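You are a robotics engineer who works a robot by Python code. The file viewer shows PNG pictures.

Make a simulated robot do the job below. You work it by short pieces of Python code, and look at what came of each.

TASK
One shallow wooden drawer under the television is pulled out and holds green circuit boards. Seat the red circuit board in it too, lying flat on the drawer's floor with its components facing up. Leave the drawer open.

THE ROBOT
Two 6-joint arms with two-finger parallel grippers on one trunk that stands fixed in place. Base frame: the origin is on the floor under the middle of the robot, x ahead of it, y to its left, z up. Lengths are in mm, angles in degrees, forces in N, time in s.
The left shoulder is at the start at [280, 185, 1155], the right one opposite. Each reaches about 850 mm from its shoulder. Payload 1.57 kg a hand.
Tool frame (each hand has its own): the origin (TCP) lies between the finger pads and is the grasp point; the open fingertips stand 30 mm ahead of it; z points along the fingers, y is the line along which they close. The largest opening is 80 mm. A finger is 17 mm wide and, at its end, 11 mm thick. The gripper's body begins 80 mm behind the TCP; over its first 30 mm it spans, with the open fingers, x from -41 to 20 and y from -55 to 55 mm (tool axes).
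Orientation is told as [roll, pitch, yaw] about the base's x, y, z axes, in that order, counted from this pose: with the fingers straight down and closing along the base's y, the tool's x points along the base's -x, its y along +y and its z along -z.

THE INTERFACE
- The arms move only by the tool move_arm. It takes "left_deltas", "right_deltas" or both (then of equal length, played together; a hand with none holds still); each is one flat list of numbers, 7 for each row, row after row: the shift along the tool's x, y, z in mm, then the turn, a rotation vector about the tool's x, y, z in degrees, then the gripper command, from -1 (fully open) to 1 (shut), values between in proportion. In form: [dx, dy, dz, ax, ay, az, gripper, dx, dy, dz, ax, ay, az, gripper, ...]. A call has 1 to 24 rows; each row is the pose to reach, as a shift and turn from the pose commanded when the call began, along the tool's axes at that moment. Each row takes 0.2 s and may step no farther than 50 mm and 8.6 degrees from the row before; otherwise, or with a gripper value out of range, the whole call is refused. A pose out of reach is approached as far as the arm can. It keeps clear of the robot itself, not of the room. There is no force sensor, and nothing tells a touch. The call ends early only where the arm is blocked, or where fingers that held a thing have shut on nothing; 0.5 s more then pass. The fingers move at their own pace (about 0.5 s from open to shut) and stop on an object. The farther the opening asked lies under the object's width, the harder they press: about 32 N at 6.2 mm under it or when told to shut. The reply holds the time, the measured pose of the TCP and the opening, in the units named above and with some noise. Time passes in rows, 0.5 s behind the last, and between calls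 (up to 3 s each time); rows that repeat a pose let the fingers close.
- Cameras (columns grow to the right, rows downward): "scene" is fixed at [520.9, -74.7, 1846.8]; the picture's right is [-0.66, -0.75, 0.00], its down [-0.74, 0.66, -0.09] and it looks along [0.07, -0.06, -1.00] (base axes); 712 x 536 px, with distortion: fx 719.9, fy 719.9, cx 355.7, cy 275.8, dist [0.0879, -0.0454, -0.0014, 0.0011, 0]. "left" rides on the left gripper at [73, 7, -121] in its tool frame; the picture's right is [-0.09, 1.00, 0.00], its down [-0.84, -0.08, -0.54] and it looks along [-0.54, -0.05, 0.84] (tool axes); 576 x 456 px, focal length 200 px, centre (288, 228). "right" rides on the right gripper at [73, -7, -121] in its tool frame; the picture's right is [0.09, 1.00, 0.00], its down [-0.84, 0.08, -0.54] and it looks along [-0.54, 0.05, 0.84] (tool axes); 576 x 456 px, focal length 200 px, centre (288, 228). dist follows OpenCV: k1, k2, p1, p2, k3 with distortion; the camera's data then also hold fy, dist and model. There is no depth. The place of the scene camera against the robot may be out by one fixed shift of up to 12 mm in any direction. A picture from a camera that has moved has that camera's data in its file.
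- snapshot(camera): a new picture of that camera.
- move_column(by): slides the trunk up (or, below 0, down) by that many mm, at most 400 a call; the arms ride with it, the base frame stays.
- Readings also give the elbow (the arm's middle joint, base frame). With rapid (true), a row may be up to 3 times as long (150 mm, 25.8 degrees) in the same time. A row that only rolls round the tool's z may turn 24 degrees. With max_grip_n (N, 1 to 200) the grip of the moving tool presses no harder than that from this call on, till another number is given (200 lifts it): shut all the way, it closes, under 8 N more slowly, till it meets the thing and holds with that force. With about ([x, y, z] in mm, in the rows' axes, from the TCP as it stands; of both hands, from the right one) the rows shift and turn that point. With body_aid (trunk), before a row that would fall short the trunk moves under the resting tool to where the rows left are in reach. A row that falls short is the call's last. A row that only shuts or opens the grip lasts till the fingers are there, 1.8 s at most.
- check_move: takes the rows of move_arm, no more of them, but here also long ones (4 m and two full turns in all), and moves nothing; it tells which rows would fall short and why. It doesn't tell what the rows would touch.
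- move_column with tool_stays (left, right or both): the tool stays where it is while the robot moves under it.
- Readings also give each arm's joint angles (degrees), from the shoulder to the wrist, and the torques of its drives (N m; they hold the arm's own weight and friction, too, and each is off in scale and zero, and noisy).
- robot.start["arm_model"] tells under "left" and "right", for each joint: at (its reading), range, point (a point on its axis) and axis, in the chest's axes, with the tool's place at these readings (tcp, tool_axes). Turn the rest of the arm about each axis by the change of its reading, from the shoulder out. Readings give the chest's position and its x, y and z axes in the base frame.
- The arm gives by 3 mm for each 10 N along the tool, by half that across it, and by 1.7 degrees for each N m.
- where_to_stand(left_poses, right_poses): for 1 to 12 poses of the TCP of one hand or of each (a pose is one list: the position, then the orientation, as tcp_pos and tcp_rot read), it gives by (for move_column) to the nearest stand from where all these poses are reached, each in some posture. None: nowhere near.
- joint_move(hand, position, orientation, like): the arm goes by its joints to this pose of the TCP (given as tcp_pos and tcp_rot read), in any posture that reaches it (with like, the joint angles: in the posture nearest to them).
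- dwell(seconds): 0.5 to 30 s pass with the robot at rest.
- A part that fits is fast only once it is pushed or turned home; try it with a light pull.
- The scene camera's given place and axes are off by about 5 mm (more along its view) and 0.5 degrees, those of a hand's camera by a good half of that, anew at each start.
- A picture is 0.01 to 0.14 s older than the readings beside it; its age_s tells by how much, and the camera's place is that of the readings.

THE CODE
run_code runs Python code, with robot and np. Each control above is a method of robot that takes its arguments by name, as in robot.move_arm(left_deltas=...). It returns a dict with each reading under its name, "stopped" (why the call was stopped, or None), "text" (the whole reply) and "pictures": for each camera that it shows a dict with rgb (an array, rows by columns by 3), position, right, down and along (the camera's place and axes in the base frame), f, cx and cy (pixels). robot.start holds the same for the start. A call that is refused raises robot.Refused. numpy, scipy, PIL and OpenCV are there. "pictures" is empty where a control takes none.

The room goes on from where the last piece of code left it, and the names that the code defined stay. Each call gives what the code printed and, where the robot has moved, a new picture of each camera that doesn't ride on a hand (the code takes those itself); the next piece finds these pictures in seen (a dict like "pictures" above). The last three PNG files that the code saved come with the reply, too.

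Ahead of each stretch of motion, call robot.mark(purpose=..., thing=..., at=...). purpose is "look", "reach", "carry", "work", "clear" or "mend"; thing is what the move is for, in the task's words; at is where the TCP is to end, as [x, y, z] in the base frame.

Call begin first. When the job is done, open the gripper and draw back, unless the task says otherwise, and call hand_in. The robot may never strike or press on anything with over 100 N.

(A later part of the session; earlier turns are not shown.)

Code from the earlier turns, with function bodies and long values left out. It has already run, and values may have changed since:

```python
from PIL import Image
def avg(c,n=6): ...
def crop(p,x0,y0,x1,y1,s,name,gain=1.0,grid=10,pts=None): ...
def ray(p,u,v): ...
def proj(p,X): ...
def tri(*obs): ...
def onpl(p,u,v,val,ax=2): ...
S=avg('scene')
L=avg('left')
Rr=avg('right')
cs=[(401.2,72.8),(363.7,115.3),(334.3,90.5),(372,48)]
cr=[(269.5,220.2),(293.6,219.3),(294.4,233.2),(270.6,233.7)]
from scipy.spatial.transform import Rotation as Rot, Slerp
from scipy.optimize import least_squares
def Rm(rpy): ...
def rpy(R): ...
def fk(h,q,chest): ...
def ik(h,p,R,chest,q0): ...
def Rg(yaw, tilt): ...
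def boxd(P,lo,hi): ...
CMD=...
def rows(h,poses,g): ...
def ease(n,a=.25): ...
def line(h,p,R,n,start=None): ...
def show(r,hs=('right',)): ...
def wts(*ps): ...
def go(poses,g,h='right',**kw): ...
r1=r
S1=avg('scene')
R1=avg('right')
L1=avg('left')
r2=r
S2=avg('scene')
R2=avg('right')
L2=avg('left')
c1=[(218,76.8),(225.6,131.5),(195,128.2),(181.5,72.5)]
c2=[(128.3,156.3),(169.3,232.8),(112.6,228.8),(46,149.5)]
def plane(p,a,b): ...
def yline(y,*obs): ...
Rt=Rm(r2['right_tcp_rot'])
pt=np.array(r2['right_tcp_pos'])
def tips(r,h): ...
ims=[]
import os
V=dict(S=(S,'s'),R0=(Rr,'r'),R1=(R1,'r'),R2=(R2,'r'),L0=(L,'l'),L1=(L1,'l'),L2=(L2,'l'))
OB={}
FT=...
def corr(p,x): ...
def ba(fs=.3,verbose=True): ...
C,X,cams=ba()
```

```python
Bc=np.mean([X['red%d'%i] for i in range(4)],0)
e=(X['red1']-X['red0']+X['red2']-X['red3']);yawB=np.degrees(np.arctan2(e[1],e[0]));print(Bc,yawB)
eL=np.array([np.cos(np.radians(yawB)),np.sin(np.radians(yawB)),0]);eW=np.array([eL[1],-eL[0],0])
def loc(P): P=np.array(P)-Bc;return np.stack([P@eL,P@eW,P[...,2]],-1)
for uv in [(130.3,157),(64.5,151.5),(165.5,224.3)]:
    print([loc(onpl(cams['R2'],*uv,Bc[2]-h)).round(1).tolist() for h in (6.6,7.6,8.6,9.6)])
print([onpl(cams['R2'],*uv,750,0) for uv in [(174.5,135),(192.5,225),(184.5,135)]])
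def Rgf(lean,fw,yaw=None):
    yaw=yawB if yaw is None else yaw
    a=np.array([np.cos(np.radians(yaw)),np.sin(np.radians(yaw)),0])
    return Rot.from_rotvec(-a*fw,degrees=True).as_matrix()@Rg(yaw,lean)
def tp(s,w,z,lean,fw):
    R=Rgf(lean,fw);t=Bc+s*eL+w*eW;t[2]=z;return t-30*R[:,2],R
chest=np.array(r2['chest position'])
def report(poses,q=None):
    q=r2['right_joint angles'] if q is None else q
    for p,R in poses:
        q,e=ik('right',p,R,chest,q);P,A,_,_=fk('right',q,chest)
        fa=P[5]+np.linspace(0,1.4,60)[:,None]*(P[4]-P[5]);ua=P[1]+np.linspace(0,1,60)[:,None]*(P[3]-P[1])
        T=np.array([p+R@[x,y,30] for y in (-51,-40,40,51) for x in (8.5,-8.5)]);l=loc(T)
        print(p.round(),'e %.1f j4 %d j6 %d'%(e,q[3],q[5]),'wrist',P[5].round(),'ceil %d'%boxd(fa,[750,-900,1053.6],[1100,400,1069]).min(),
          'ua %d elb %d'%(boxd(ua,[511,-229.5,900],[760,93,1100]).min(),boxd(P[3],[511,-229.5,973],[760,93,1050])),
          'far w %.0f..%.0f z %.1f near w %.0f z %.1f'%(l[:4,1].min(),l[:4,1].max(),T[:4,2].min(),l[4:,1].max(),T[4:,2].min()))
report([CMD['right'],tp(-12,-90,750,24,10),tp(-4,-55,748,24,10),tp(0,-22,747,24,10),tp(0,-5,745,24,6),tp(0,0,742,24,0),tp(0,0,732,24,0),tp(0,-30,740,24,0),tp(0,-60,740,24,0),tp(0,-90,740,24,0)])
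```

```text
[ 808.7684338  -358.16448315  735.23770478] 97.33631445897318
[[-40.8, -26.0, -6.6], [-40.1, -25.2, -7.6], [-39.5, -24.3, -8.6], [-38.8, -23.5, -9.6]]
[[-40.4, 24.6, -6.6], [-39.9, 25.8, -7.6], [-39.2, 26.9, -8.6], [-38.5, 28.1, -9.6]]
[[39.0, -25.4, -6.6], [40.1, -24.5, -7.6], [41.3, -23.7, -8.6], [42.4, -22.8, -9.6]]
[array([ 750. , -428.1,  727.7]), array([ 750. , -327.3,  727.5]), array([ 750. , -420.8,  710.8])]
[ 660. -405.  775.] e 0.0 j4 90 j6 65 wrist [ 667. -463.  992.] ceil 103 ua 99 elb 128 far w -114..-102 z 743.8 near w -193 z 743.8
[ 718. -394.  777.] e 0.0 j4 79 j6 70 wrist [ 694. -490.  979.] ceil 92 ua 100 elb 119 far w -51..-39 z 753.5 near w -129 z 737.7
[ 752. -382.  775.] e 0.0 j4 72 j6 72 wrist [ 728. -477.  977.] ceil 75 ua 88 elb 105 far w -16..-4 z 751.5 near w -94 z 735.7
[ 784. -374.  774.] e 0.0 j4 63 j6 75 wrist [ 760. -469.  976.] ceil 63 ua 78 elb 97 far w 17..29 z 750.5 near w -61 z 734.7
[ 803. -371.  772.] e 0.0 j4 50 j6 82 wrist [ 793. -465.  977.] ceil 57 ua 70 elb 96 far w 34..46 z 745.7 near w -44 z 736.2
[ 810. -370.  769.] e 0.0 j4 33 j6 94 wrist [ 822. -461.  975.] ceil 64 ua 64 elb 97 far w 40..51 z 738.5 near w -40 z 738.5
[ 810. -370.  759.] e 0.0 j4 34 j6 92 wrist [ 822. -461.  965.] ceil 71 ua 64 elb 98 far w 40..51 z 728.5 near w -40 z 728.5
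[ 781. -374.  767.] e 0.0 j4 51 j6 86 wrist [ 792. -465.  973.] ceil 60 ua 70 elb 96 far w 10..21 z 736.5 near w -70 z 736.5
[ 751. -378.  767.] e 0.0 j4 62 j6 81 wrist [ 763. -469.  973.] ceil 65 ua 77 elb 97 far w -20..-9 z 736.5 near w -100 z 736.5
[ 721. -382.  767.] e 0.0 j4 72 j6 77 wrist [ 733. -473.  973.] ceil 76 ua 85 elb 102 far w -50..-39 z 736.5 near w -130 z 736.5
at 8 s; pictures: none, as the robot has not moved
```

```python
P,A,_,_=fk('right',r2['right_joint angles'],chest)
ax=(P[4]-P[5]);ax/=np.linalg.norm(ax);lat=A[5]/np.linalg.norm(A[5]);up=np.cross(lat,ax);up*=np.sign(up[2]);print(ax,lat,up)
def onplane(uv,n,p0):
    o,d=ray(cams['S'],*uv);return o+d*((p0-o)@n)/(d@n)
for n,uv,l in [('top seam mid',(534,34.5),0),('cable1',(526.5,25),5),('cable mid',(538,58),5),('cable end',(555,86),5),('clamp',(554,76),0),('top far mid',(566,100),0),
                ('side top1',(513.5,43),29),('side top2',(533,90),31),('side low',(500,54),27),('side low2',(521,122),30)]:
    Q=onplane(uv,lat,P[5]+l*lat)-P[5];print(n,round(Q@ax),round(Q@up))
l2=A[3]/np.linalg.norm(A[3]);a2=(P[3]-P[1]);a2/=np.linalg.norm(a2);u2=np.cross(l2,a2);u2*=np.sign(u2[2])
for uv,hh in [((550,316),30),((609,311),30),((533,300),-30),((530,345),-30),((522,370),-30),((602,398),35)]:
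    Q=onplane(uv,u2,P[1]+hh*u2)-P[1];print('ua',round(Q@a2),round(Q@l2))
from scipy.interpolate import PchipInterpolator
def path(wps,n,h='right',wrot=2.5,prof=None):
    wps=[tuple(CMD[h])]+list(wps);Ra=wps[0][1]
    Y=np.array([np.r_[p,wrot*Rot.from_matrix(Ra.T@R).as_rotvec(degrees=True)] for p,R in wps])
    t=np.r_[0,np.cumsum(np.linalg.norm(np.diff(Y,axis=0),axis=1))];f=PchipInterpolator(t/t[-1],Y)
    return [(y[:3],Ra@Rot.from_rotvec(y[3:]/wrot,degrees=True).as_matrix()) for y in f(ease(n) if prof is None else prof)]
ent=path([tp(-12,-92,750,23,9),tp(-3,-58,749,24,10),tp(0,-26,744,24,8),tp(0,-6,741,24,4),tp(0,0,739,24,0)],18)
report(ent)
print(robot.check_move(right_deltas=rows('right',ent+[tp(0,0,732,24,0)],-1))['text'])
```

```text
[-0.66347037  0.47348943  0.57932273] [0.6660198  0.72641844 0.1695107 ] [ 0.34056919 -0.49830574  0.79731044]
top seam mid 56 30
cable1 39 31
cable mid 98 26
cable end 158 33
clamp 138 32
top far mid 182 33
side top1 77 30
side top2 168 33
side low 46 -3
side low2 167 -7
ua 237 26
ua 235 -36
ua 200 24
ua 121 20
ua 74 25
ua 90 -50
[ 661. -405.  775.] e 0.0 j4 90 j6 65 wrist [ 667. -464.  992.] ceil 102 ua 99 elb 128 far w -112..-101 z 744.1 near w -192 z 743.7
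[ 665. -405.  775.] e 0.0 j4 89 j6 65 wrist [ 668. -467.  992.] ceil 102 ua 100 elb 128 far w -108..-97 z 745.1 near w -188 z 743.2
[ 671. -404.  776.] e 0.0 j4 88 j6 66 wrist [ 670. -471.  991.] ceil 102 ua 100 elb 127 far w -102..-91 z 746.5 near w -181 z 742.5
[ 679. -403.  776.] e 0.0 j4 86 j6 66 wrist [ 672. -477.  989.] ceil 101 ua 101 elb 126 far w -93..-81 z 748.3 near w -172 z 741.6
[ 690. -401.  777.] e 0.0 j4 85 j6 67 wrist [ 677. -481.  986.] ceil 99 ua 101 elb 125 far w -81..-70 z 750.3 near w -160 z 740.5
[ 701. -398.  777.] e 0.0 j4 82 j6 68 wrist [ 684. -485.  984.] ceil 96 ua 101 elb 122 far w -69..-58 z 751.8 near w -148 z 739.6
[ 712. -395.  777.] e 0.0 j4 80 j6 69 wrist [ 692. -485.  982.] ceil 91 ua 99 elb 119 far w -57..-46 z 752.8 near w -136 z 738.9
[ 723. -392.  777.] e 0.0 j4 78 j6 70 wrist [ 702. -484.  981.] ceil 87 ua 96 elb 115 far w -46..-34 z 753.2 near w -123 z 738.4
[ 735. -386.  777.] e 0.0 j4 76 j6 71 wrist [ 712. -481.  980.] ceil 82 ua 93 elb 111 far w -33..-21 z 753.1 near w -111 z 737.7
[ 747. -382.  776.] e 0.0 j4 73 j6 71 wrist [ 723. -477.  979.] ceil 77 ua 89 elb 106 far w -21..-9 z 752.6 near w -98 z 736.8
[ 759. -378.  775.] e 0.0 j4 70 j6 72 wrist [ 736. -474.  977.] ceil 71 ua 85 elb 102 far w -9..3 z 751.1 near w -86 z 735.8
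[ 771. -376.  773.] e 0.0 j4 66 j6 74 wrist [ 751. -471.  976.] ceil 66 ua 80 elb 99 far w 4..16 z 748.4 near w -74 z 734.3
[ 783. -374.  771.] e 0.0 j4 61 j6 77 wrist [ 767. -468.  975.] ceil 62 ua 76 elb 97 far w 15..27 z 745.7 near w -63 z 733.4
[ 795. -372.  769.] e 0.0 j4 54 j6 80 wrist [ 785. -466.  974.] ceil 59 ua 72 elb 96 far w 26..38 z 742.9 near w -52 z 733.5
[ 803. -371.  768.] e 0.0 j4 47 j6 85 wrist [ 800. -464.  973.] ceil 59 ua 69 elb 97 far w 34..45 z 740.3 near w -46 z 734.0
[ 807. -371.  767.] e 0.0 j4 40 j6 89 wrist [ 812. -462.  973.] ceil 61 ua 66 elb 97 far w 38..49 z 737.8 near w -42 z 734.7
[ 810. -370.  767.] e 0.0 j4 35 j6 92 wrist [ 820. -461.  972.] ceil 64 ua 64 elb 97 far w 39..51 z 736.1 near w -40 z 735.3
[ 810. -370.  766.] e 0.0 j4 33 j6 94 wrist [ 822. -461.  972.] ceil 66 ua 64 elb 97 far w 40..51 z 735.5 near w -40 z 735.5
every row is in reach
at 8 s; pictures: scene
```

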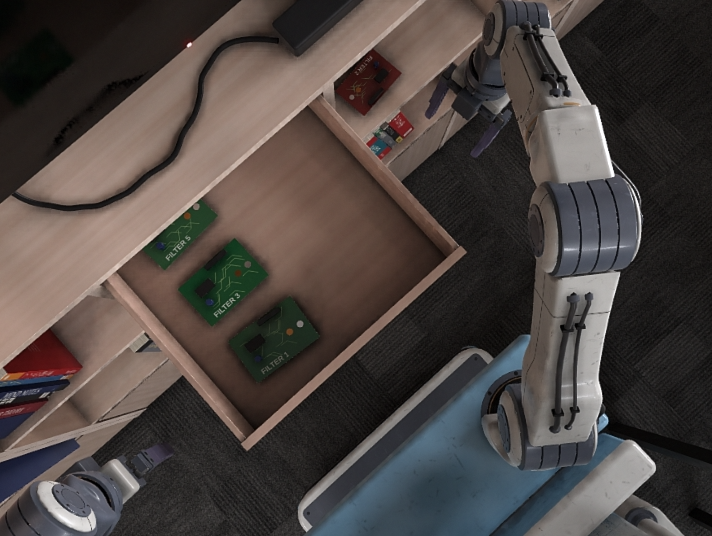

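```python
robot.mark(purpose='reach',thing='red circuit board',at=[float(x) for x in ent[-1][0].round()])
r3=go(ent,-1)
R3=avg('right');S3=avg('scene');R3c=corr(R3,C['r'])
BC=np.array([X['red%d'%i] for i in range(4)])
print(proj(R3c,BC))
crop(R3,0,0,576,456,2,'a.png',1.3,grid=50)
crop(R3,200,130,380,280,7,'b.png',1.5,pts=proj(R3c,BC))
```

```text
t 11.9 stopped None chest [281.0, 0.8, 885.3]
right [810.8, -369.4, 765.2] [-0.1, -24.2, 97.6] 80.1 [27.0, 66.2, 0.0, 33.5, 19.8, 94.2, -125.4] [-0.67, -18.68, -0.23, -4.91, 0.38, 0.34, 0.03] cmd [ 810.3 -370.3  766.4] [ -0.  -24.   97.3]
[[334.57940432 163.95707239]
 [310.16483717 232.72599238]
 [252.77470439 228.17440228]
 [245.95733994 155.33552275]]
at 12 s; pictures: scene, a.png, b.png
```

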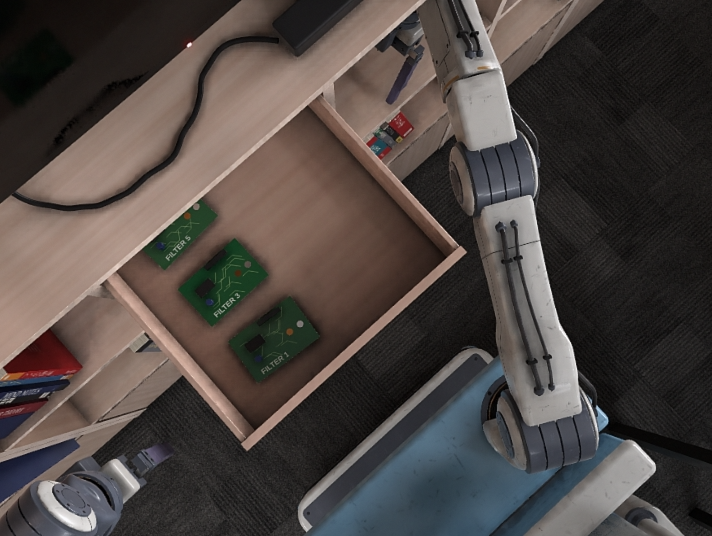

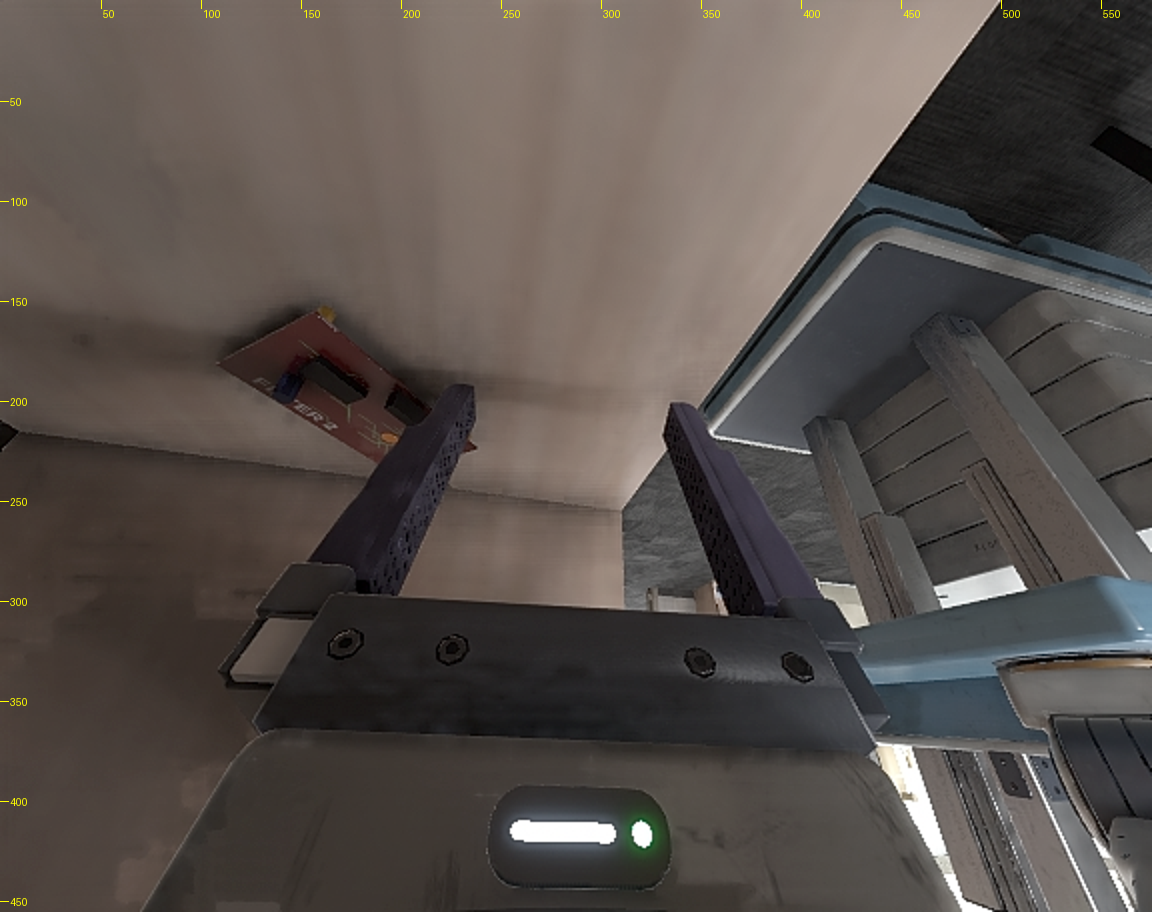

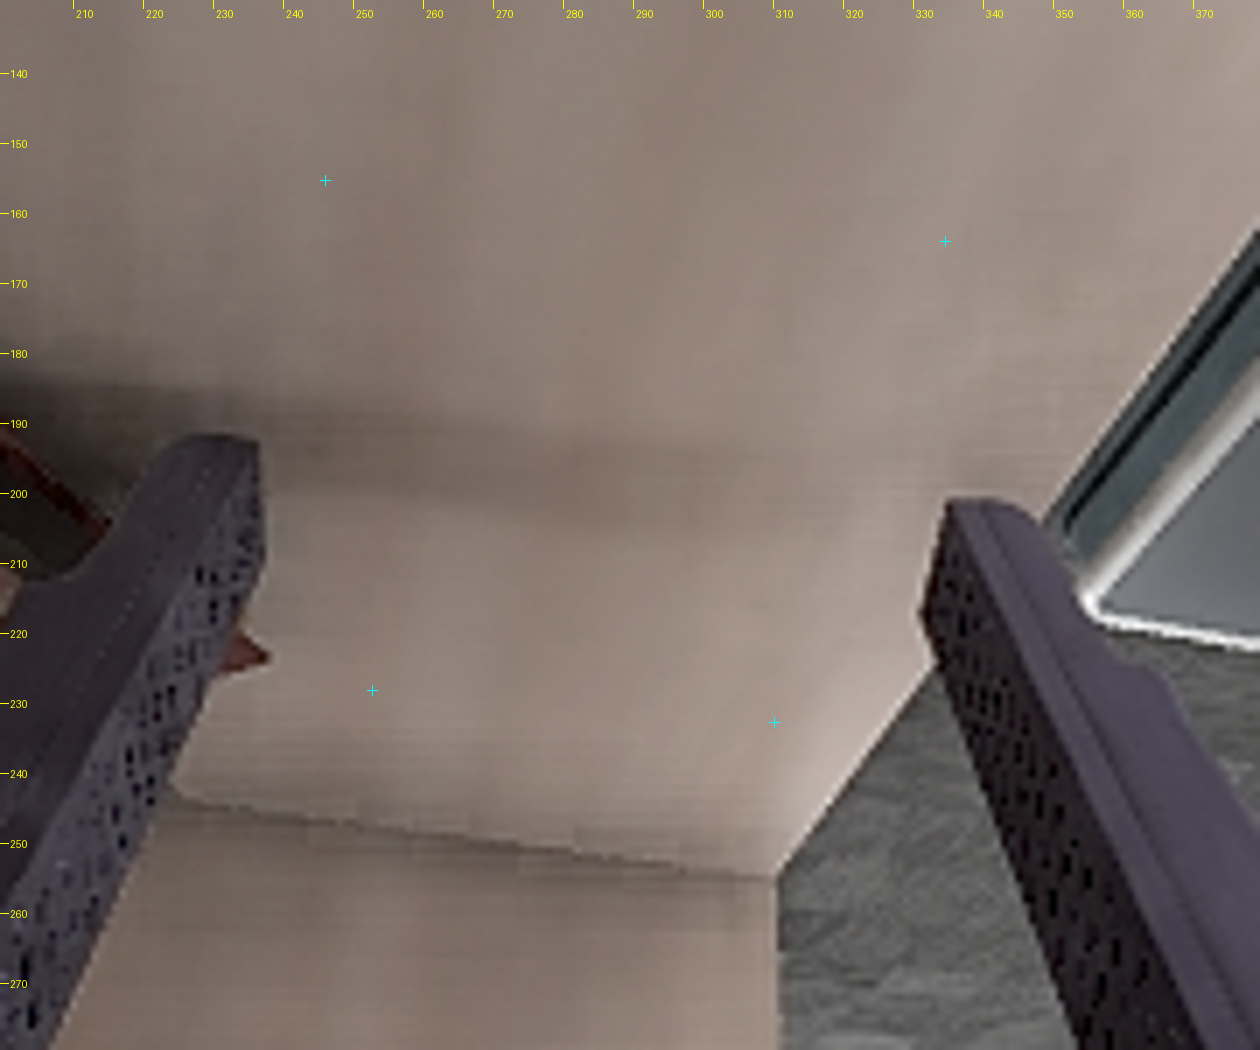

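```python
print(r3['text'])
crop(R3,95,140,255,255,8,'a.png',1.8)
print('shelf edge',[onpl(R3c,*uv,750,0) for uv in [(310.4,254.8),(379,162.5),(497,0)]])
print(yline(-380,(R3c,(310.4,254.8),(379,162.5)),(cams['R2'],(174.5,135),(192.5,225))))
for z in (735.2,740,745):
    Q=np.array([onpl(R3c,*uv,z) for uv in [(158,155),(238.5,223.5),(107.5,181)]]);print(Q,np.linalg.norm(Q[1]-Q[0]),np.linalg.norm(Q[2]-Q[0]))
crop(S3,340,0,480,130,8,'b.png',1.4,pts=proj(cams['S'],tips(r3,'right')))
```

```text
time: 11.9
left_tcp_pos: [576.2, 221.9, 990.3]
left_tcp_rot: [0.0, 0.0, -0.1]
left_width: 79.7
left_joint angles: [7.1, -5.4, 0.0, 102.4, 0.0, 82.9, -7.2]
left_joint torques: [-0.06, -5.35, -0.12, -5.34, 0.08, -0.08, 0.09]
left_elbow: [287.1, 186.0, 1215.0]
right_tcp_pos: [810.8, -369.4, 765.2]
right_tcp_rot: [-0.1, -24.2, 97.6]
right_width: 80.1
right_joint angles: [27.0, 66.2, 0.0, 33.5, 19.8, 94.2, -125.4]
right_joint torques: [-0.67, -18.68, -0.23, -4.91, 0.38, 0.34, 0.03]
right_elbow: [560.0, -328.3, 987.0]
right joints allow a turn about the tool's z of: [290.0, -40.0]
trunk travel left (down, up): [-480.0, 510.0]
chest position: [281.0, 0.8, 885.3]
chest axes: [[1.0, 0.0, -0.0001], [0.0, 1.0, 0.0], [0.0001, 0.0, 1.0]]
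shelf edge [array([ 750. , -248.7,  726.5]), array([ 750. , -408.5,  725.2]), array([ 750. , -489.2,  722.9])]
(array([750.6, 726.3]), array([0., 0.]))
[[ 902.5 -384.3  735.2]
 [ 847.7 -314.4  735.2]
 [ 950.  -347.5  735.2]] 88.8203242507029 60.08735307866374
[[ 899.4 -388.8  740. ]
 [ 847.  -321.9  740. ]
 [ 944.9 -353.5  740. ]] 84.97864437610194 57.58767229190637
[[ 896.3 -393.5  745. ]
 [ 846.3 -329.7  745. ]
 [ 939.6 -359.9  745. ]] 81.05825065963367 54.807390012661685
at 12 s; pictures: a.png, b.png
```

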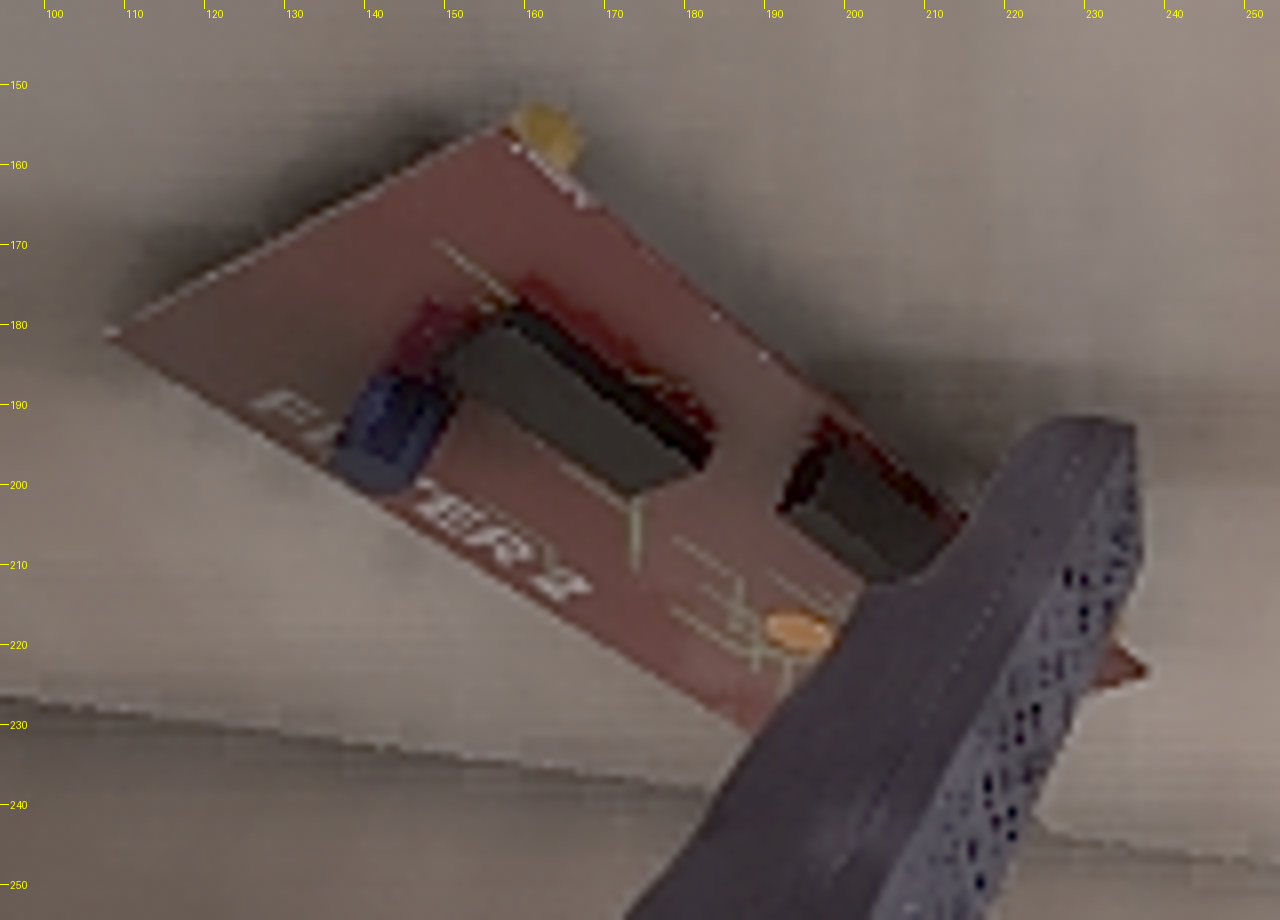

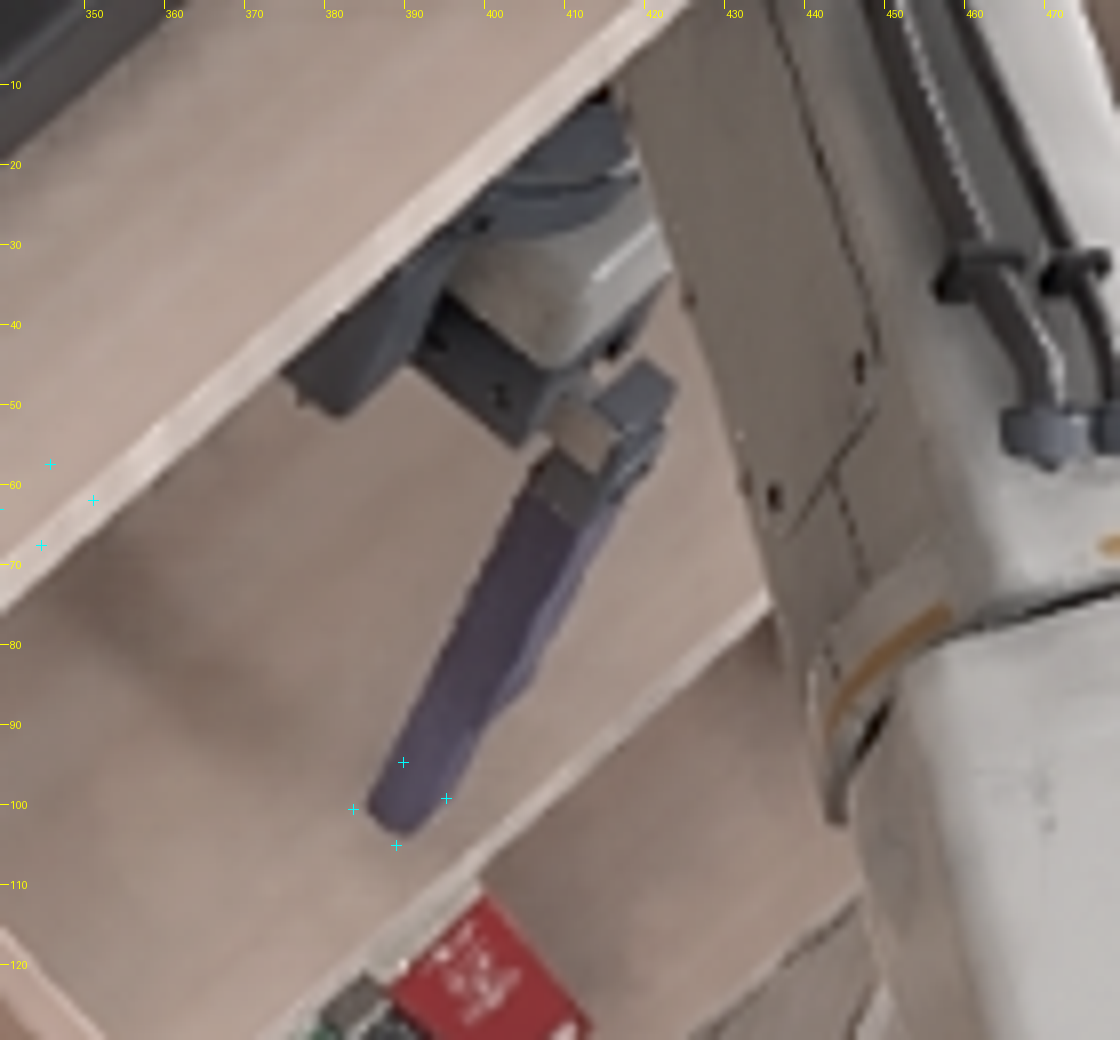

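```python
ZT=735.2
def fitboard(cam,obs,x0,z=None):
    def pts(x):
        a=np.radians(x[2]);l=np.array([np.cos(a),np.sin(a),0]);w=np.array([l[1],-l[0],0])
        return np.array([np.r_[x[:2],x[3] if z is None else z]+s*l+ww*w for (s,ww),_ in obs])
    s=least_squares(lambda x:(proj(cam,pts(x))-np.array([uv for _,uv in obs])).ravel(),x0)
    print('fit',s.x.round(1),s.fun.round(1));return s.x
ORG=tuple(loc(X['redo'])[:2]);WHT=tuple(loc(X['redw'])[:2]);print(ORG,WHT,loc(X['cap']),loc(X['conn']))
ob3=[((-45,-30),(157,155.6)),((45,-30),(238.3,223.7)),((-45,30),(107,181.4)),(ORG,(194.3,218.5))]
fitboard(R3c,ob3,[898,-330,128,735]);b3=fitboard(R3c,ob3,[898,-330,128],ZT)
# connector and capacitor heights
for cam,b,t in [(cams['R2'],(141.5,197.3),(136.8,203.5)),(cams['R2'],(91,174.5),(82.5,180))]:
    B=onpl(cam,*b,ZT);hs=np.arange(0,20,.25);d=np.linalg.norm(proj(cam,B+hs[:,None]*[0,0,1])-t,axis=1);print('height',hs[d.argmin()],d.min())
print('divider',[onpl(R3c,*uv,727.6) for uv in [(95,226),(182,238),(250,247.5),(310,254.8)]])
def setboard(x):
    global Bc,eL,eW,yawB
    Bc=np.r_[x[:2],ZT];yawB=x[2];a=np.radians(yawB);eL=np.array([np.cos(a),np.sin(a),0]);eW=np.array([eL[1],-eL[0],0])
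def sens(poses,q=None,pt=(0,0,30)):
    q,_=ik('right',*CMD['right'],chest,r3['right_joint angles']) if q is None else (np.array(q),0);out=[]
    for p,R in poses:
        q2,e=ik('right',p,R,chest,q);P,A,_,_=fk('right',q2,chest);T=p+R@np.array(pt)
        out.append([np.cross(A[i],T-P[i])[2]*np.radians(q2[i]-q[i])/.2 for i in (1,3,4,5,6)]);q=q2
    return np.array(out).round()
print(sens(ent,r2['right_joint angles'],(0,-51,30)).T)
setboard(b3)
```

```text
(np.float64(19.883828398432176), np.float64(4.17482803595653)) (np.float64(35.30332294682806), np.float64(4.111036537963103)) [-26.93479489   7.92649484  10.48628757] [ -6.29006492 -24.14759418  10.76257959]
fit [ 899.5 -329.5  128.   734.9] [-0.1 -0.2 -0.2  0.5  0.2 -0.   0.2 -0.2]
fit [ 899.3 -329.9  128. ] [-0.1 -0.2 -0.1  0.6 -0.  -0.   0.2 -0.1]
height 8.5 0.28296238376004773
height 9.0 1.1468209015589605
divider [array([1010.9, -251.8,  727.6]), array([ 916.7, -250.5,  727.6]), array([ 833. , -249. ,  727.6]), array([ 751.3, -250.8,  727.6])]
[[ -12.  -17.  -29.  -42.  -55.  -58.  -59.  -59.  -58.  -64.  -85. -113.
  -133. -176. -177. -165. -131.  -51.]
 [   3.   14.   24.   33.   42.   46.   49.   52.   50.   58.   79.  105.
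   127.  171.  171.  158.  124.   48.]
 [   3.    7.   13.   18.   21.   19.   14.    9.    7.    4.   -2.   -7.
    -9.  -13.  -13.  -11.   -7.   -2.]
 [  -0.    1.    1.    2.    2.    3.    3.    2.    2.    2.    2.    4.
     4.    6.    7.    7.    6.    2.]
 [   1.    1.    2.    2.    2.    2.    0.   -1.   -1.   -2.   -3.   -4.
    -5.   -6.   -6.   -5.   -3.   -1.]]
at 12 s; pictures: none, as the robot has not moved
```

```python
def tw(x,y,z,yaw,lean):
    R=Rg(yaw,lean);return np.array([x,y,z],float)-30*R[:,2],R
def rep2(poses,half,q=None):
    q=r3['right_joint angles'] if q is None else q;sn=sens(poses)
    for (p,R),s_ in zip(poses,sn):
        q,e=ik('right',p,R,chest,q);P,A,_,_=fk('right',q,chest)
        fa=P[5]+np.linspace(0,1.4,60)[:,None]*(P[4]-P[5]);ua=P[1]+np.linspace(0,1,60)[:,None]*(P[3]-P[1])
        T=np.array([p+R@[x,y,30] for y in (-half,half) for x in (8.5,-8.5)]);l=loc(p+30*R[:,2])
        cam=np.array([p+R@[x,y,z] for x,z in((92,-108),(105,-130)) for y in(-32,18)])
        print((p+30*R[:,2]).round(),'sw',l[:2].round(),'zlow %.1f'%T[:,2].min(),'e %.1f'%e,q[[0,1,3,4,5,6]].round(),'wr',P[5].round(),'ceil %d'%boxd(fa,[750,-900,1053.6],[1100,400,1069]).min(),
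          'ua %d'%(boxd(ua,[511,-229.5,950],[760,93,1070]).min()),'cam y%d z%d'%(cam[:,1].min(),cam[:,2].min()),'v',int(abs(s_).max()))
H=Bc-44*eL+52*eW;print(H)
hk=path([tw(806,-352,754,88,32),tw(848,-347,773,68,40),tw(915,-339,778,50,47),tw(H[0]-1,H[1]-1,762,42,48.5),tw(H[0],H[1],738.5,39,48.5)],24,wrot=1.5)
rep2(hk,11)
gs=[-.4,.3,1]+[1]*21
print(robot.check_move(right_deltas=rows('right',hk,gs))['text'])
print('back',onpl(cams['R0'],270,278.5,727.6))
```

```text
[ 967.32274054 -332.5414709   735.2       ]
[ 808. -358.  740.] sw [ 34. -89.] zlow 736.2 e 0.0 [  27.   66.   34.   20.   94. -125.] wr [ 821. -462.  972.] ceil 66 ua 65 cam y-520 z827 v 6
[ 807. -357.  742.] sw [ 35. -89.] zlow 738.2 e 0.0 [  28.   66.   35.   21.   94. -125.] wr [ 818. -467.  972.] ceil 66 ua 66 cam y-521 z826 v 15
[ 806. -355.  745.] sw [ 37. -89.] zlow 741.5 e 0.0 [  29.   65.   36.   23.   94. -124.] wr [ 813. -473.  971.] ceil 66 ua 69 cam y-523 z825 v 21
[ 806. -353.  750.] sw [ 39. -88.] zlow 745.8 e 0.0 [  29.   64.   37.   26.   94. -122.] wr [ 807. -481.  971.] ceil 67 ua 73 cam y-524 z823 v 30
[ 806. -352.  755.] sw [ 40. -87.] zlow 750.5 e 0.0 [  30.   63.   40.   28.   93. -120.] wr [ 800. -488.  970.] ceil 67 ua 77 cam y-527 z822 v 58
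[ 812. -350.  760.] sw [ 38. -82.] zlow 755.6 e 0.0 [  31.   62.   42.   31.   91. -117.] wr [ 793. -494.  970.] ceil 67 ua 80 cam y-530 z821 v 50
[ 822. -349.  766.] sw [ 32. -73.] zlow 760.8 e 0.0 [  32.   62.   43.   34.   89. -114.] wr [ 789. -497.  971.] ceil 67 ua 82 cam y-531 z821 v 36
[ 835. -348.  770.] sw [ 25. -62.] zlow 765.0 e 0.0 [  32.   62.   43.   37.   87. -110.] wr [ 788. -499.  970.] ceil 68 ua 82 cam y-530 z821 v 34
[ 847. -347.  773.] sw [ 19. -52.] zlow 767.4 e 0.0 [  32.   61.   44.   39.   85. -108.] wr [ 787. -499.  969.] ceil 69 ua 83 cam y-529 z819 v 32
[ 858. -346.  774.] sw [ 13. -42.] zlow 768.6 e 0.0 [  32.   61.   45.   42.   82. -106.] wr [ 786. -498.  965.] ceil 71 ua 83 cam y-526 z816 v 32
[ 870. -344.  775.] sw [  6. -32.] zlow 769.6 e 0.0 [  32.   61.   46.   44.   79. -104.] wr [ 786. -496.  962.] ceil 73 ua 82 cam y-522 z813 v 33
[ 883. -343.  776.] sw [ -0. -21.] zlow 770.5 e 0.0 [  31.   61.   47.   46.   77. -102.] wr [ 787. -493.  959.] ceil 75 ua 81 cam y-517 z810 v 32
[ 895. -341.  777.] sw [ -6. -10.] zlow 771.2 e 0.0 [  31.   61.   47.   48.   74. -100.] wr [ 789. -489.  956.] ceil 77 ua 79 cam y-512 z807 v 28
[ 907. -340.  778.] sw [-13.   0.] zlow 771.6 e 0.0 [ 30.  61.  47.  49.  72. -98.] wr [ 792. -485.  953.] ceil 78 ua 77 cam y-507 z805 v 21
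[ 920. -339.  778.] sw [-19.  11.] zlow 771.7 e 0.0 [ 30.  62.  46.  50.  70. -96.] wr [ 797. -480.  951.] ceil 79 ua 75 cam y-502 z804 v 40
[ 934. -337.  776.] sw [-27.  23.] zlow 769.9 e 0.0 [ 29.  64.  43.  50.  69. -93.] wr [ 806. -475.  948.] ceil 81 ua 71 cam y-497 z801 v 108
[ 949. -336.  773.] sw [-35.  36.] zlow 766.4 e 0.0 [ 28.  67.  38.  50.  68. -90.] wr [ 816. -471.  943.] ceil 87 ua 68 cam y-492 z796 v 154
[ 961. -335.  768.] sw [-42.  46.] zlow 761.6 e 0.0 [ 27.  69.  34.  50.  67. -88.] wr [ 823. -466.  937.] ceil 93 ua 65 cam y-488 z790 v 130
[ 966. -334.  763.] sw [-44.  50.] zlow 756.3 e 0.0 [ 27.  69.  35.  51.  65. -87.] wr [ 825. -462.  932.] ceil 96 ua 64 cam y-484 z785 v 33
[ 967. -333.  756.] sw [-44.  51.] zlow 750.0 e 0.0 [ 27.  68.  39.  52.  62. -89.] wr [ 822. -458.  925.] ceil 98 ua 63 cam y-481 z778 v 110
[ 967. -333.  749.] sw [-44.  52.] zlow 742.8 e 0.0 [ 27.  67.  41.  52.  60. -90.] wr [ 821. -456.  918.] ceil 101 ua 62 cam y-479 z771 v 75
[ 967. -333.  743.] sw [-44.  52.] zlow 737.0 e 0.0 [ 27.  67.  43.  53.  59. -90.] wr [ 820. -454.  912.] ceil 104 ua 62 cam y-477 z765 v 48
[ 967. -333.  740.] sw [-44.  52.] zlow 733.3 e 0.0 [ 27.  67.  44.  53.  58. -91.] wr [ 819. -453.  909.] ceil 106 ua 62 cam y-476 z762 v 26
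[ 967. -333.  738.] sw [-44.  52.] zlow 732.1 e 0.0 [ 27.  67.  44.  53.  58. -91.] wr [ 819. -453.  907.] ceil 106 ua 62 cam y-476 z761 v 8
every row is in reach
back [1095.8 -389.8  727.6]
at 12 s; pictures: scene
```

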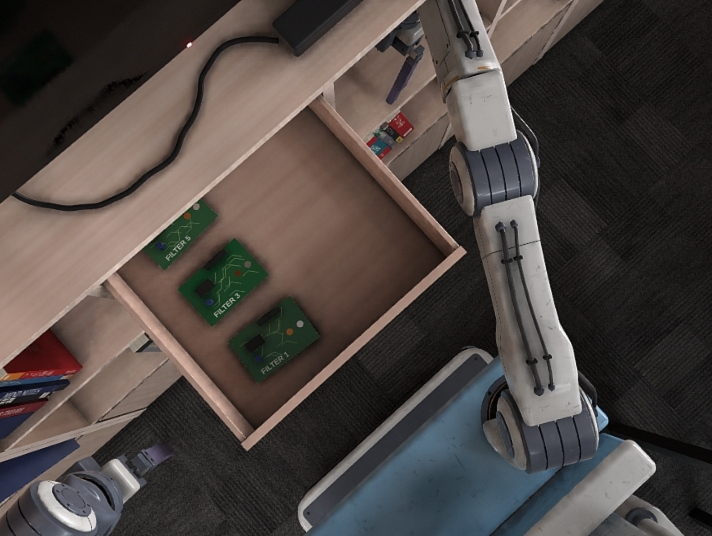

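```python
hk=path([tw(806,-352,754,88,32),tw(848,-347,775,68,41),tw(915,-339,783,50,48),tw(H[0]-1,H[1]-1,764,42,50.5),tw(H[0],H[1],738.5,39,48.5)],24,wrot=1.5)
print(abs(sens(hk)).max(1))
robot.mark(purpose='mend',thing='red circuit board',at=[float(x) for x in hk[-1][0].round()])
r4=go(hk,gs,max_grip_n=15)
R4=avg('right');R4c=corr(R4,C['r'])
def corners(): return np.array([Bc+s*eL+w*eW for s,w in((-45,-30),(45,-30),(45,30),(-45,30))])
print(proj(R4c,corners()))
crop(R4,0,0,576,456,2,'a.png',1.4,grid=50)
crop(R4,230,80,470,260,5,'b.png',1.8,pts=proj(R4c,corners()))
```

```text
[  6.  16.  22.  31.  55.  44.  39.  38.  35.  33.  33.  31.  28.  23.
  42. 103. 136. 112.  27.  77.  54.  34.  18.   5.]
t 17.0 stopped None chest [281.0, 0.8, 885.3]
right [948.3, -346.3, 758.3] [-0.3, -48.6, 39.2] 0.8 [26.4, 67.0, 0.0, 44.4, 53.6, 57.7, -91.2] [-0.54, -19.79, -0.11, -4.87, 0.52, -0.07, -0.01] cmd [ 949.9 -346.7  758.4] [  0.  -48.5  39. ]
[[297.59929561 149.51672399]
 [481.04371242 170.29439856]
 [401.24189911 203.1271623 ]
 [286.89642876 191.99398874]]
at 17 s; pictures: scene, a.png, b.png
```

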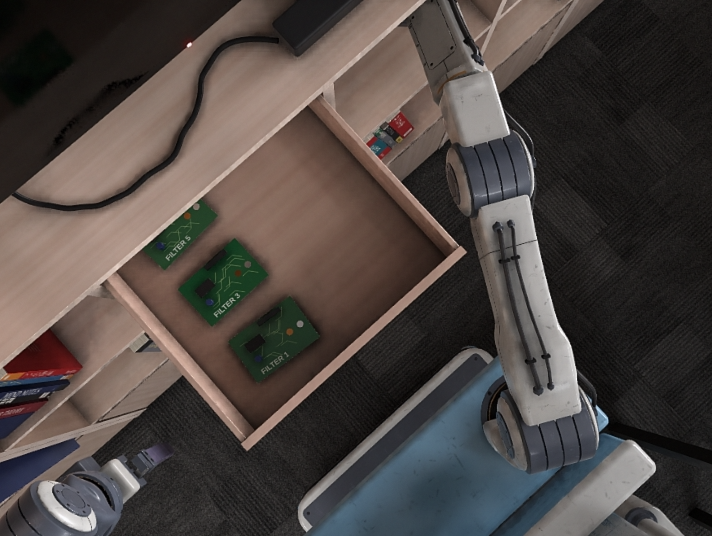

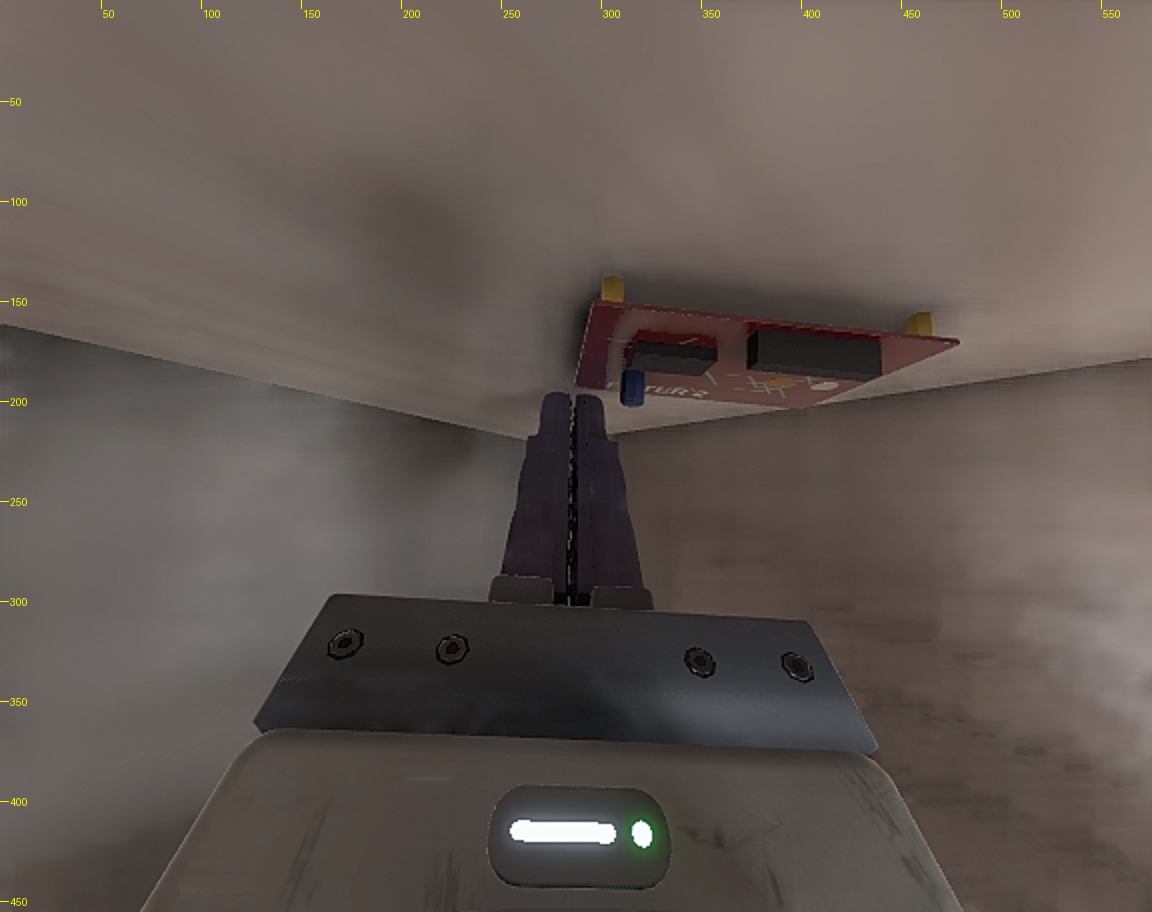

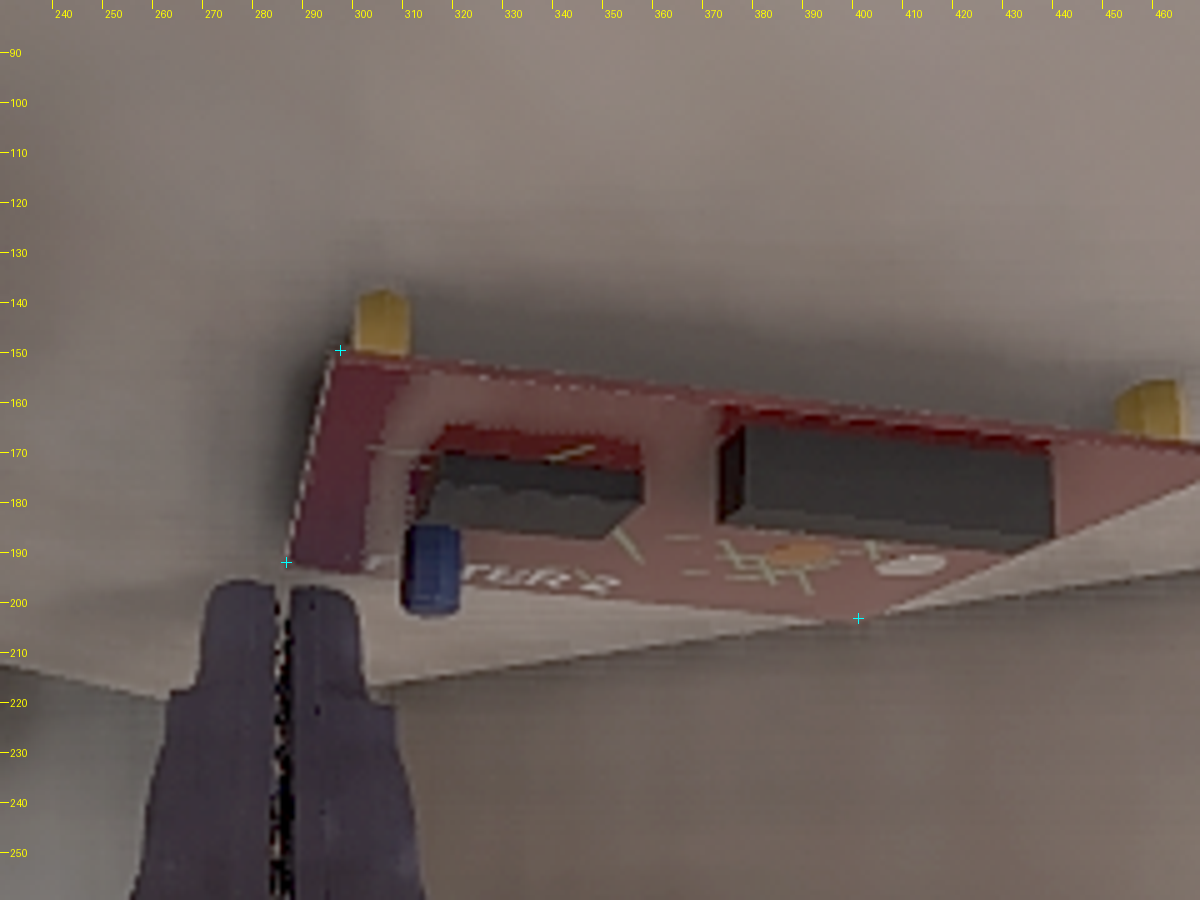

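```python
ob4=[((-45,-30),(296,151.5)),((45,-30),(479.5,171.3)),((-45,30),(286.8,193)),((45,30),(401,204.2)),(ORG,(389.7,190.4)),(WHT,(412,192.7))]
x4=fitboard(R4c,ob4,[898,-330,128,735]);ZT=x4[3];setboard(x4)
for h in (6.6,7.6,8.6,9.6): print(h,proj(R4c,[Bc-40*eL-27.5*eW-[0,0,h],Bc+40*eL-27.5*eW-[0,0,h]]).round(1).tolist())
for h in (0,7,8,9,10): print('conn',h,proj(R4c,[Bc-6*eL-28*eW+[0,0,h],Bc-6*eL-23*eW+[0,0,h],Bc-27*eL+11*eW+[0,0,h]]).round(1).tolist())
Rt=Rm(r4['right_tcp_rot']);pt=np.array(r4['right_tcp_pos'])
T=np.array([pt+Rt@[8.5,y,30] for y in(-11.4,0,11.4)]);print(T,loc(T),proj(R4c,T))
print('corner',onpl(R4c,275,222,ZT-7.6),onpl(R4c,570,179,ZT-7.6),onpl(R4c,0,162,ZT-7.6))
```

```text
fit [ 899.9 -329.8  128.4  735.9] [ 0.1  0.3  0.2  0.3 -0.2  0.2 -0.  -0.2 -0.4 -0.4  0.1 -0.5]
6.6 [[306.8, 142.7], [464.3, 160.3]]
7.6 [[307.0, 140.8], [464.2, 158.5]]
8.6 [[307.1, 138.9], [464.1, 156.6]]
9.6 [[307.2, 137.0], [464.0, 154.8]]
conn 0 [[376.3, 162.7], [371.2, 167.3], [315.6, 186.7]]
conn 7 [[376.2, 176.5], [371.1, 180.5], [315.1, 196.9]]
conn 8 [[376.2, 178.5], [371.0, 182.4], [315.0, 198.3]]
conn 9 [[376.2, 180.5], [371.0, 184.3], [314.9, 199.8]]
conn 10 [[376.2, 182.5], [371.0, 186.2], [314.8, 201.2]]
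[[ 968.65213056 -344.6144338   732.1244456 ]
 [ 961.48179273 -335.75188917  732.0849719 ]
 [ 954.31145491 -326.88934454  732.0454982 ]] [[-54.37445207  44.67176743  -3.73687517]
 [-42.97507532  44.55928825  -3.77634887]
 [-31.57569858  44.44680906  -3.81582257]] [[274.40556453 193.3971854 ]
 [288.14054491 194.6001003 ]
 [301.77070229 195.79383477]]
corner [1090.2 -245.1  728.3] [ 815.  -253.7  728.3] [1096.4 -508.2  728.3]
at 17 s; pictures: none, as the robot has not moved
```

```python
COR=Bc+54*eL-6*eW;Q0=Bc-32*eL+30*eW;Bc0=Bc.copy();yaw0=yawB
def rz(a): return Rot.from_euler('z',a,degrees=True).as_matrix()
def hook(Q,yaw,lean,zlow=729.):
    R=Rg(yaw,lean);c=np.array([8.5,10.5,30-(ZT-zlow)/np.cos(np.radians(lean))]);return Q-R@c,R
def hp(a): return hook(COR+rz(-a)@(Q0-COR),39+a/64*11,47.5-a/64*19.5)
d1=path([hook(Q0+5*eW,39,48.2,729.3)]+[hp(a) for a in (0,6,12,18,24,30)],18,wrot=1)
rep2(d1,11,r4['right_joint angles'])
sv=CMD['right'];CMD['right']=list(d1[-1])
d2=path([hp(a) for a in (36,43,50,57,64)],18,wrot=1);rep2(d2,11,r4['right_joint angles']);CMD['right']=sv
print(COR+rz(-64)@(Bc-COR))
```

```text
[ 967. -333.  738.] sw [-44.  51.] zlow 731.7 e 0.0 [ 27.  67.  44.  53.  58. -91.] wr [ 819. -453.  907.] ceil 106 ua 62 cam y-476 z760 v 7
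[ 966. -333.  737.] sw [-43.  50.] zlow 730.5 e 0.0 [ 27.  67.  45.  54.  58. -92.] wr [ 818. -453.  906.] ceil 107 ua 62 cam y-476 z759 v 19
[ 964. -333.  736.] sw [-42.  48.] zlow 729.3 e 0.0 [ 27.  67.  46.  54.  58. -92.] wr [ 816. -453.  906.] ceil 107 ua 62 cam y-477 z759 v 26
[ 961. -335.  735.] sw [-42.  45.] zlow 729.1 e 0.0 [ 27.  66.  46.  53.  57. -92.] wr [ 815. -454.  907.] ceil 106 ua 63 cam y-478 z759 v 26
[ 959. -338.  735.] sw [-43.  41.] zlow 728.9 e 0.0 [ 27.  66.  46.  52.  58. -91.] wr [ 814. -456.  909.] ceil 105 ua 64 cam y-481 z761 v 14
[ 956. -342.  735.] sw [-44.  37.] zlow 729.0 e 0.0 [ 27.  67.  45.  51.  59. -90.] wr [ 815. -459.  911.] ceil 104 ua 65 cam y-486 z764 v 48
[ 954. -345.  735.] sw [-46.  33.] zlow 729.0 e 0.0 [ 28.  67.  43.  49.  60. -90.] wr [ 815. -462.  914.] ceil 104 ua 66 cam y-490 z766 v 46
[ 951. -349.  735.] sw [-47.  29.] zlow 729.0 e 0.0 [ 28.  67.  42.  48.  61. -89.] wr [ 815. -465.  916.] ceil 103 ua 66 cam y-494 z768 v 35
[ 949. -352.  735.] sw [-48.  25.] zlow 729.0 e 0.0 [ 28.  68.  41.  47.  62. -88.] wr [ 815. -468.  919.] ceil 102 ua 67 cam y-498 z770 v 32
[ 946. -355.  735.] sw [-48.  20.] zlow 729.0 e 0.0 [ 28.  68.  40.  46.  63. -88.] wr [ 815. -470.  921.] ceil 102 ua 68 cam y-502 z772 v 29
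[ 942. -358.  735.] sw [-49.  16.] zlow 729.0 e 0.0 [ 28.  68.  39.  45.  64. -87.] wr [ 815. -473.  924.] ceil 101 ua 69 cam y-505 z775 v 25
[ 939. -361.  735.] sw [-49.  12.] zlow 729.0 e 0.0 [ 29.  68.  38.  44.  65. -87.] wr [ 815. -475.  926.] ceil 100 ua 70 cam y-508 z777 v 20
[ 936. -363.  735.] sw [-49.   7.] zlow 729.0 e 0.0 [ 29.  68.  38.  43.  66. -87.] wr [ 814. -476.  928.] ceil 99 ua 70 cam y-512 z779 v 15
[ 932. -366.  734.] sw [-49.   3.] zlow 729.0 e 0.0 [ 29.  68.  38.  42.  67. -87.] wr [ 814. -478.  930.] ceil 97 ua 71 cam y-514 z781 v 12
[ 930. -368.  734.] sw [-48.  -0.] zlow 729.0 e 0.0 [ 29.  68.  37.  41.  67. -87.] wr [ 813. -479.  932.] ceil 96 ua 71 cam y-517 z783 v 10
[ 927. -369.  734.] sw [-48.  -3.] zlow 729.0 e 0.0 [ 29.  68.  37.  40.  68. -87.] wr [ 813. -480.  933.] ceil 96 ua 72 cam y-518 z784 v 7
[ 926. -370.  734.] sw [-48.  -4.] zlow 729.0 e 0.0 [ 29.  68.  37.  40.  68. -87.] wr [ 812. -480.  934.] ceil 95 ua 72 cam y-519 z785 v 4
[ 926. -370.  734.] sw [-48.  -5.] zlow 729.0 e 0.0 [ 29.  68.  37.  40.  68. -87.] wr [ 812. -480.  934.] ceil 95 ua 72 cam y-519 z785 v 1
[ 925. -370.  734.] sw [-48.  -5.] zlow 729.0 e 0.0 [ 29.  68.  37.  40.  68. -87.] wr [ 812. -480.  934.] ceil 95 ua 72 cam y-519 z785 v 1
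[ 924. -371.  734.] sw [-47.  -7.] zlow 729.0 e 0.0 [ 29.  68.  37.  40.  68. -87.] wr [ 812. -481.  935.] ceil 94 ua 72 cam y-520 z786 v 4
[ 922. -372.  734.] sw [-47.  -9.] zlow 729.0 e 0.0 [ 29.  68.  37.  39.  68. -87.] wr [ 811. -481.  936.] ceil 94 ua 72 cam y-521 z787 v 8
[ 919. -374.  734.] sw [-46. -12.] zlow 729.0 e 0.0 [ 29.  67.  38.  38.  69. -87.] wr [ 811. -482.  938.] ceil 92 ua 73 cam y-523 z788 v 13
[ 916. -375.  734.] sw [-45. -16.] zlow 729.0 e 0.0 [ 29.  67.  38.  38.  69. -87.] wr [ 810. -482.  940.] ceil 91 ua 73 cam y-525 z790 v 20
[ 912. -377.  734.] sw [-44. -20.] zlow 729.0 e 0.0 [ 30.  67.  39.  37.  69. -87.] wr [ 809. -483.  942.] ceil 89 ua 73 cam y-526 z792 v 24
[ 908. -378.  734.] sw [-43. -24.] zlow 729.0 e 0.0 [ 30.  66.  39.  36.  69. -87.] wr [ 807. -483.  944.] ceil 87 ua 74 cam y-528 z794 v 27
[ 904. -379.  734.] sw [-41. -28.] zlow 729.0 e 0.0 [ 30.  66.  40.  35.  70. -88.] wr [ 806. -483.  945.] ceil 86 ua 74 cam y-529 z796 v 30
[ 900. -380.  734.] sw [-40. -31.] zlow 729.0 e 0.0 [ 30.  65.  41.  35.  70. -88.] wr [ 805. -482.  947.] ceil 84 ua 74 cam y-530 z798 v 32
[ 896. -381.  734.] sw [-38. -35.] zlow 729.0 e 0.0 [ 30.  64.  42.  34.  70. -88.] wr [ 804. -482.  949.] ceil 82 ua 74 cam y-531 z800 v 35
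[ 892. -382.  733.] sw [-36. -39.] zlow 729.0 e 0.0 [ 30.  64.  43.  33.  70. -88.] wr [ 802. -481.  951.] ceil 80 ua 74 cam y-531 z802 v 37
[ 888. -382.  733.] sw [-33. -42.] zlow 729.0 e 0.0 [ 30.  63.  44.  32.  69. -89.] wr [ 801. -480.  952.] ceil 78 ua 74 cam y-532 z804 v 37
[ 883. -383.  733.] sw [-31. -46.] zlow 729.0 e 0.0 [ 30.  62.  45.  32.  69. -89.] wr [ 799. -479.  954.] ceil 77 ua 74 cam y-532 z806 v 39
[ 879. -383.  733.] sw [-29. -49.] zlow 729.0 e 0.0 [ 30.  62.  46.  31.  69. -89.] wr [ 798. -477.  955.] ceil 75 ua 74 cam y-532 z808 v 38
[ 876. -383.  733.] sw [-27. -51.] zlow 729.0 e 0.0 [ 30.  61.  47.  30.  69. -89.] wr [ 797. -476.  957.] ceil 74 ua 73 cam y-532 z809 v 31
[ 874. -383.  733.] sw [-25. -53.] zlow 729.0 e 0.0 [ 29.  61.  48.  30.  69. -90.] wr [ 796. -475.  957.] ceil 73 ua 73 cam y-531 z810 v 22
[ 873. -383.  733.] sw [-24. -54.] zlow 729.0 e 0.0 [ 29.  60.  48.  30.  69. -90.] wr [ 795. -474.  958.] ceil 72 ua 73 cam y-531 z811 v 14
[ 872. -382.  733.] sw [-24. -54.] zlow 729.0 e 0.0 [ 29.  60.  48.  30.  69. -90.] wr [ 795. -474.  958.] ceil 72 ua 73 cam y-531 z811 v 5
[ 843.70244967 -342.46923199  735.86132077]
at 17 s; pictures: none, as the robot has not moved
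```

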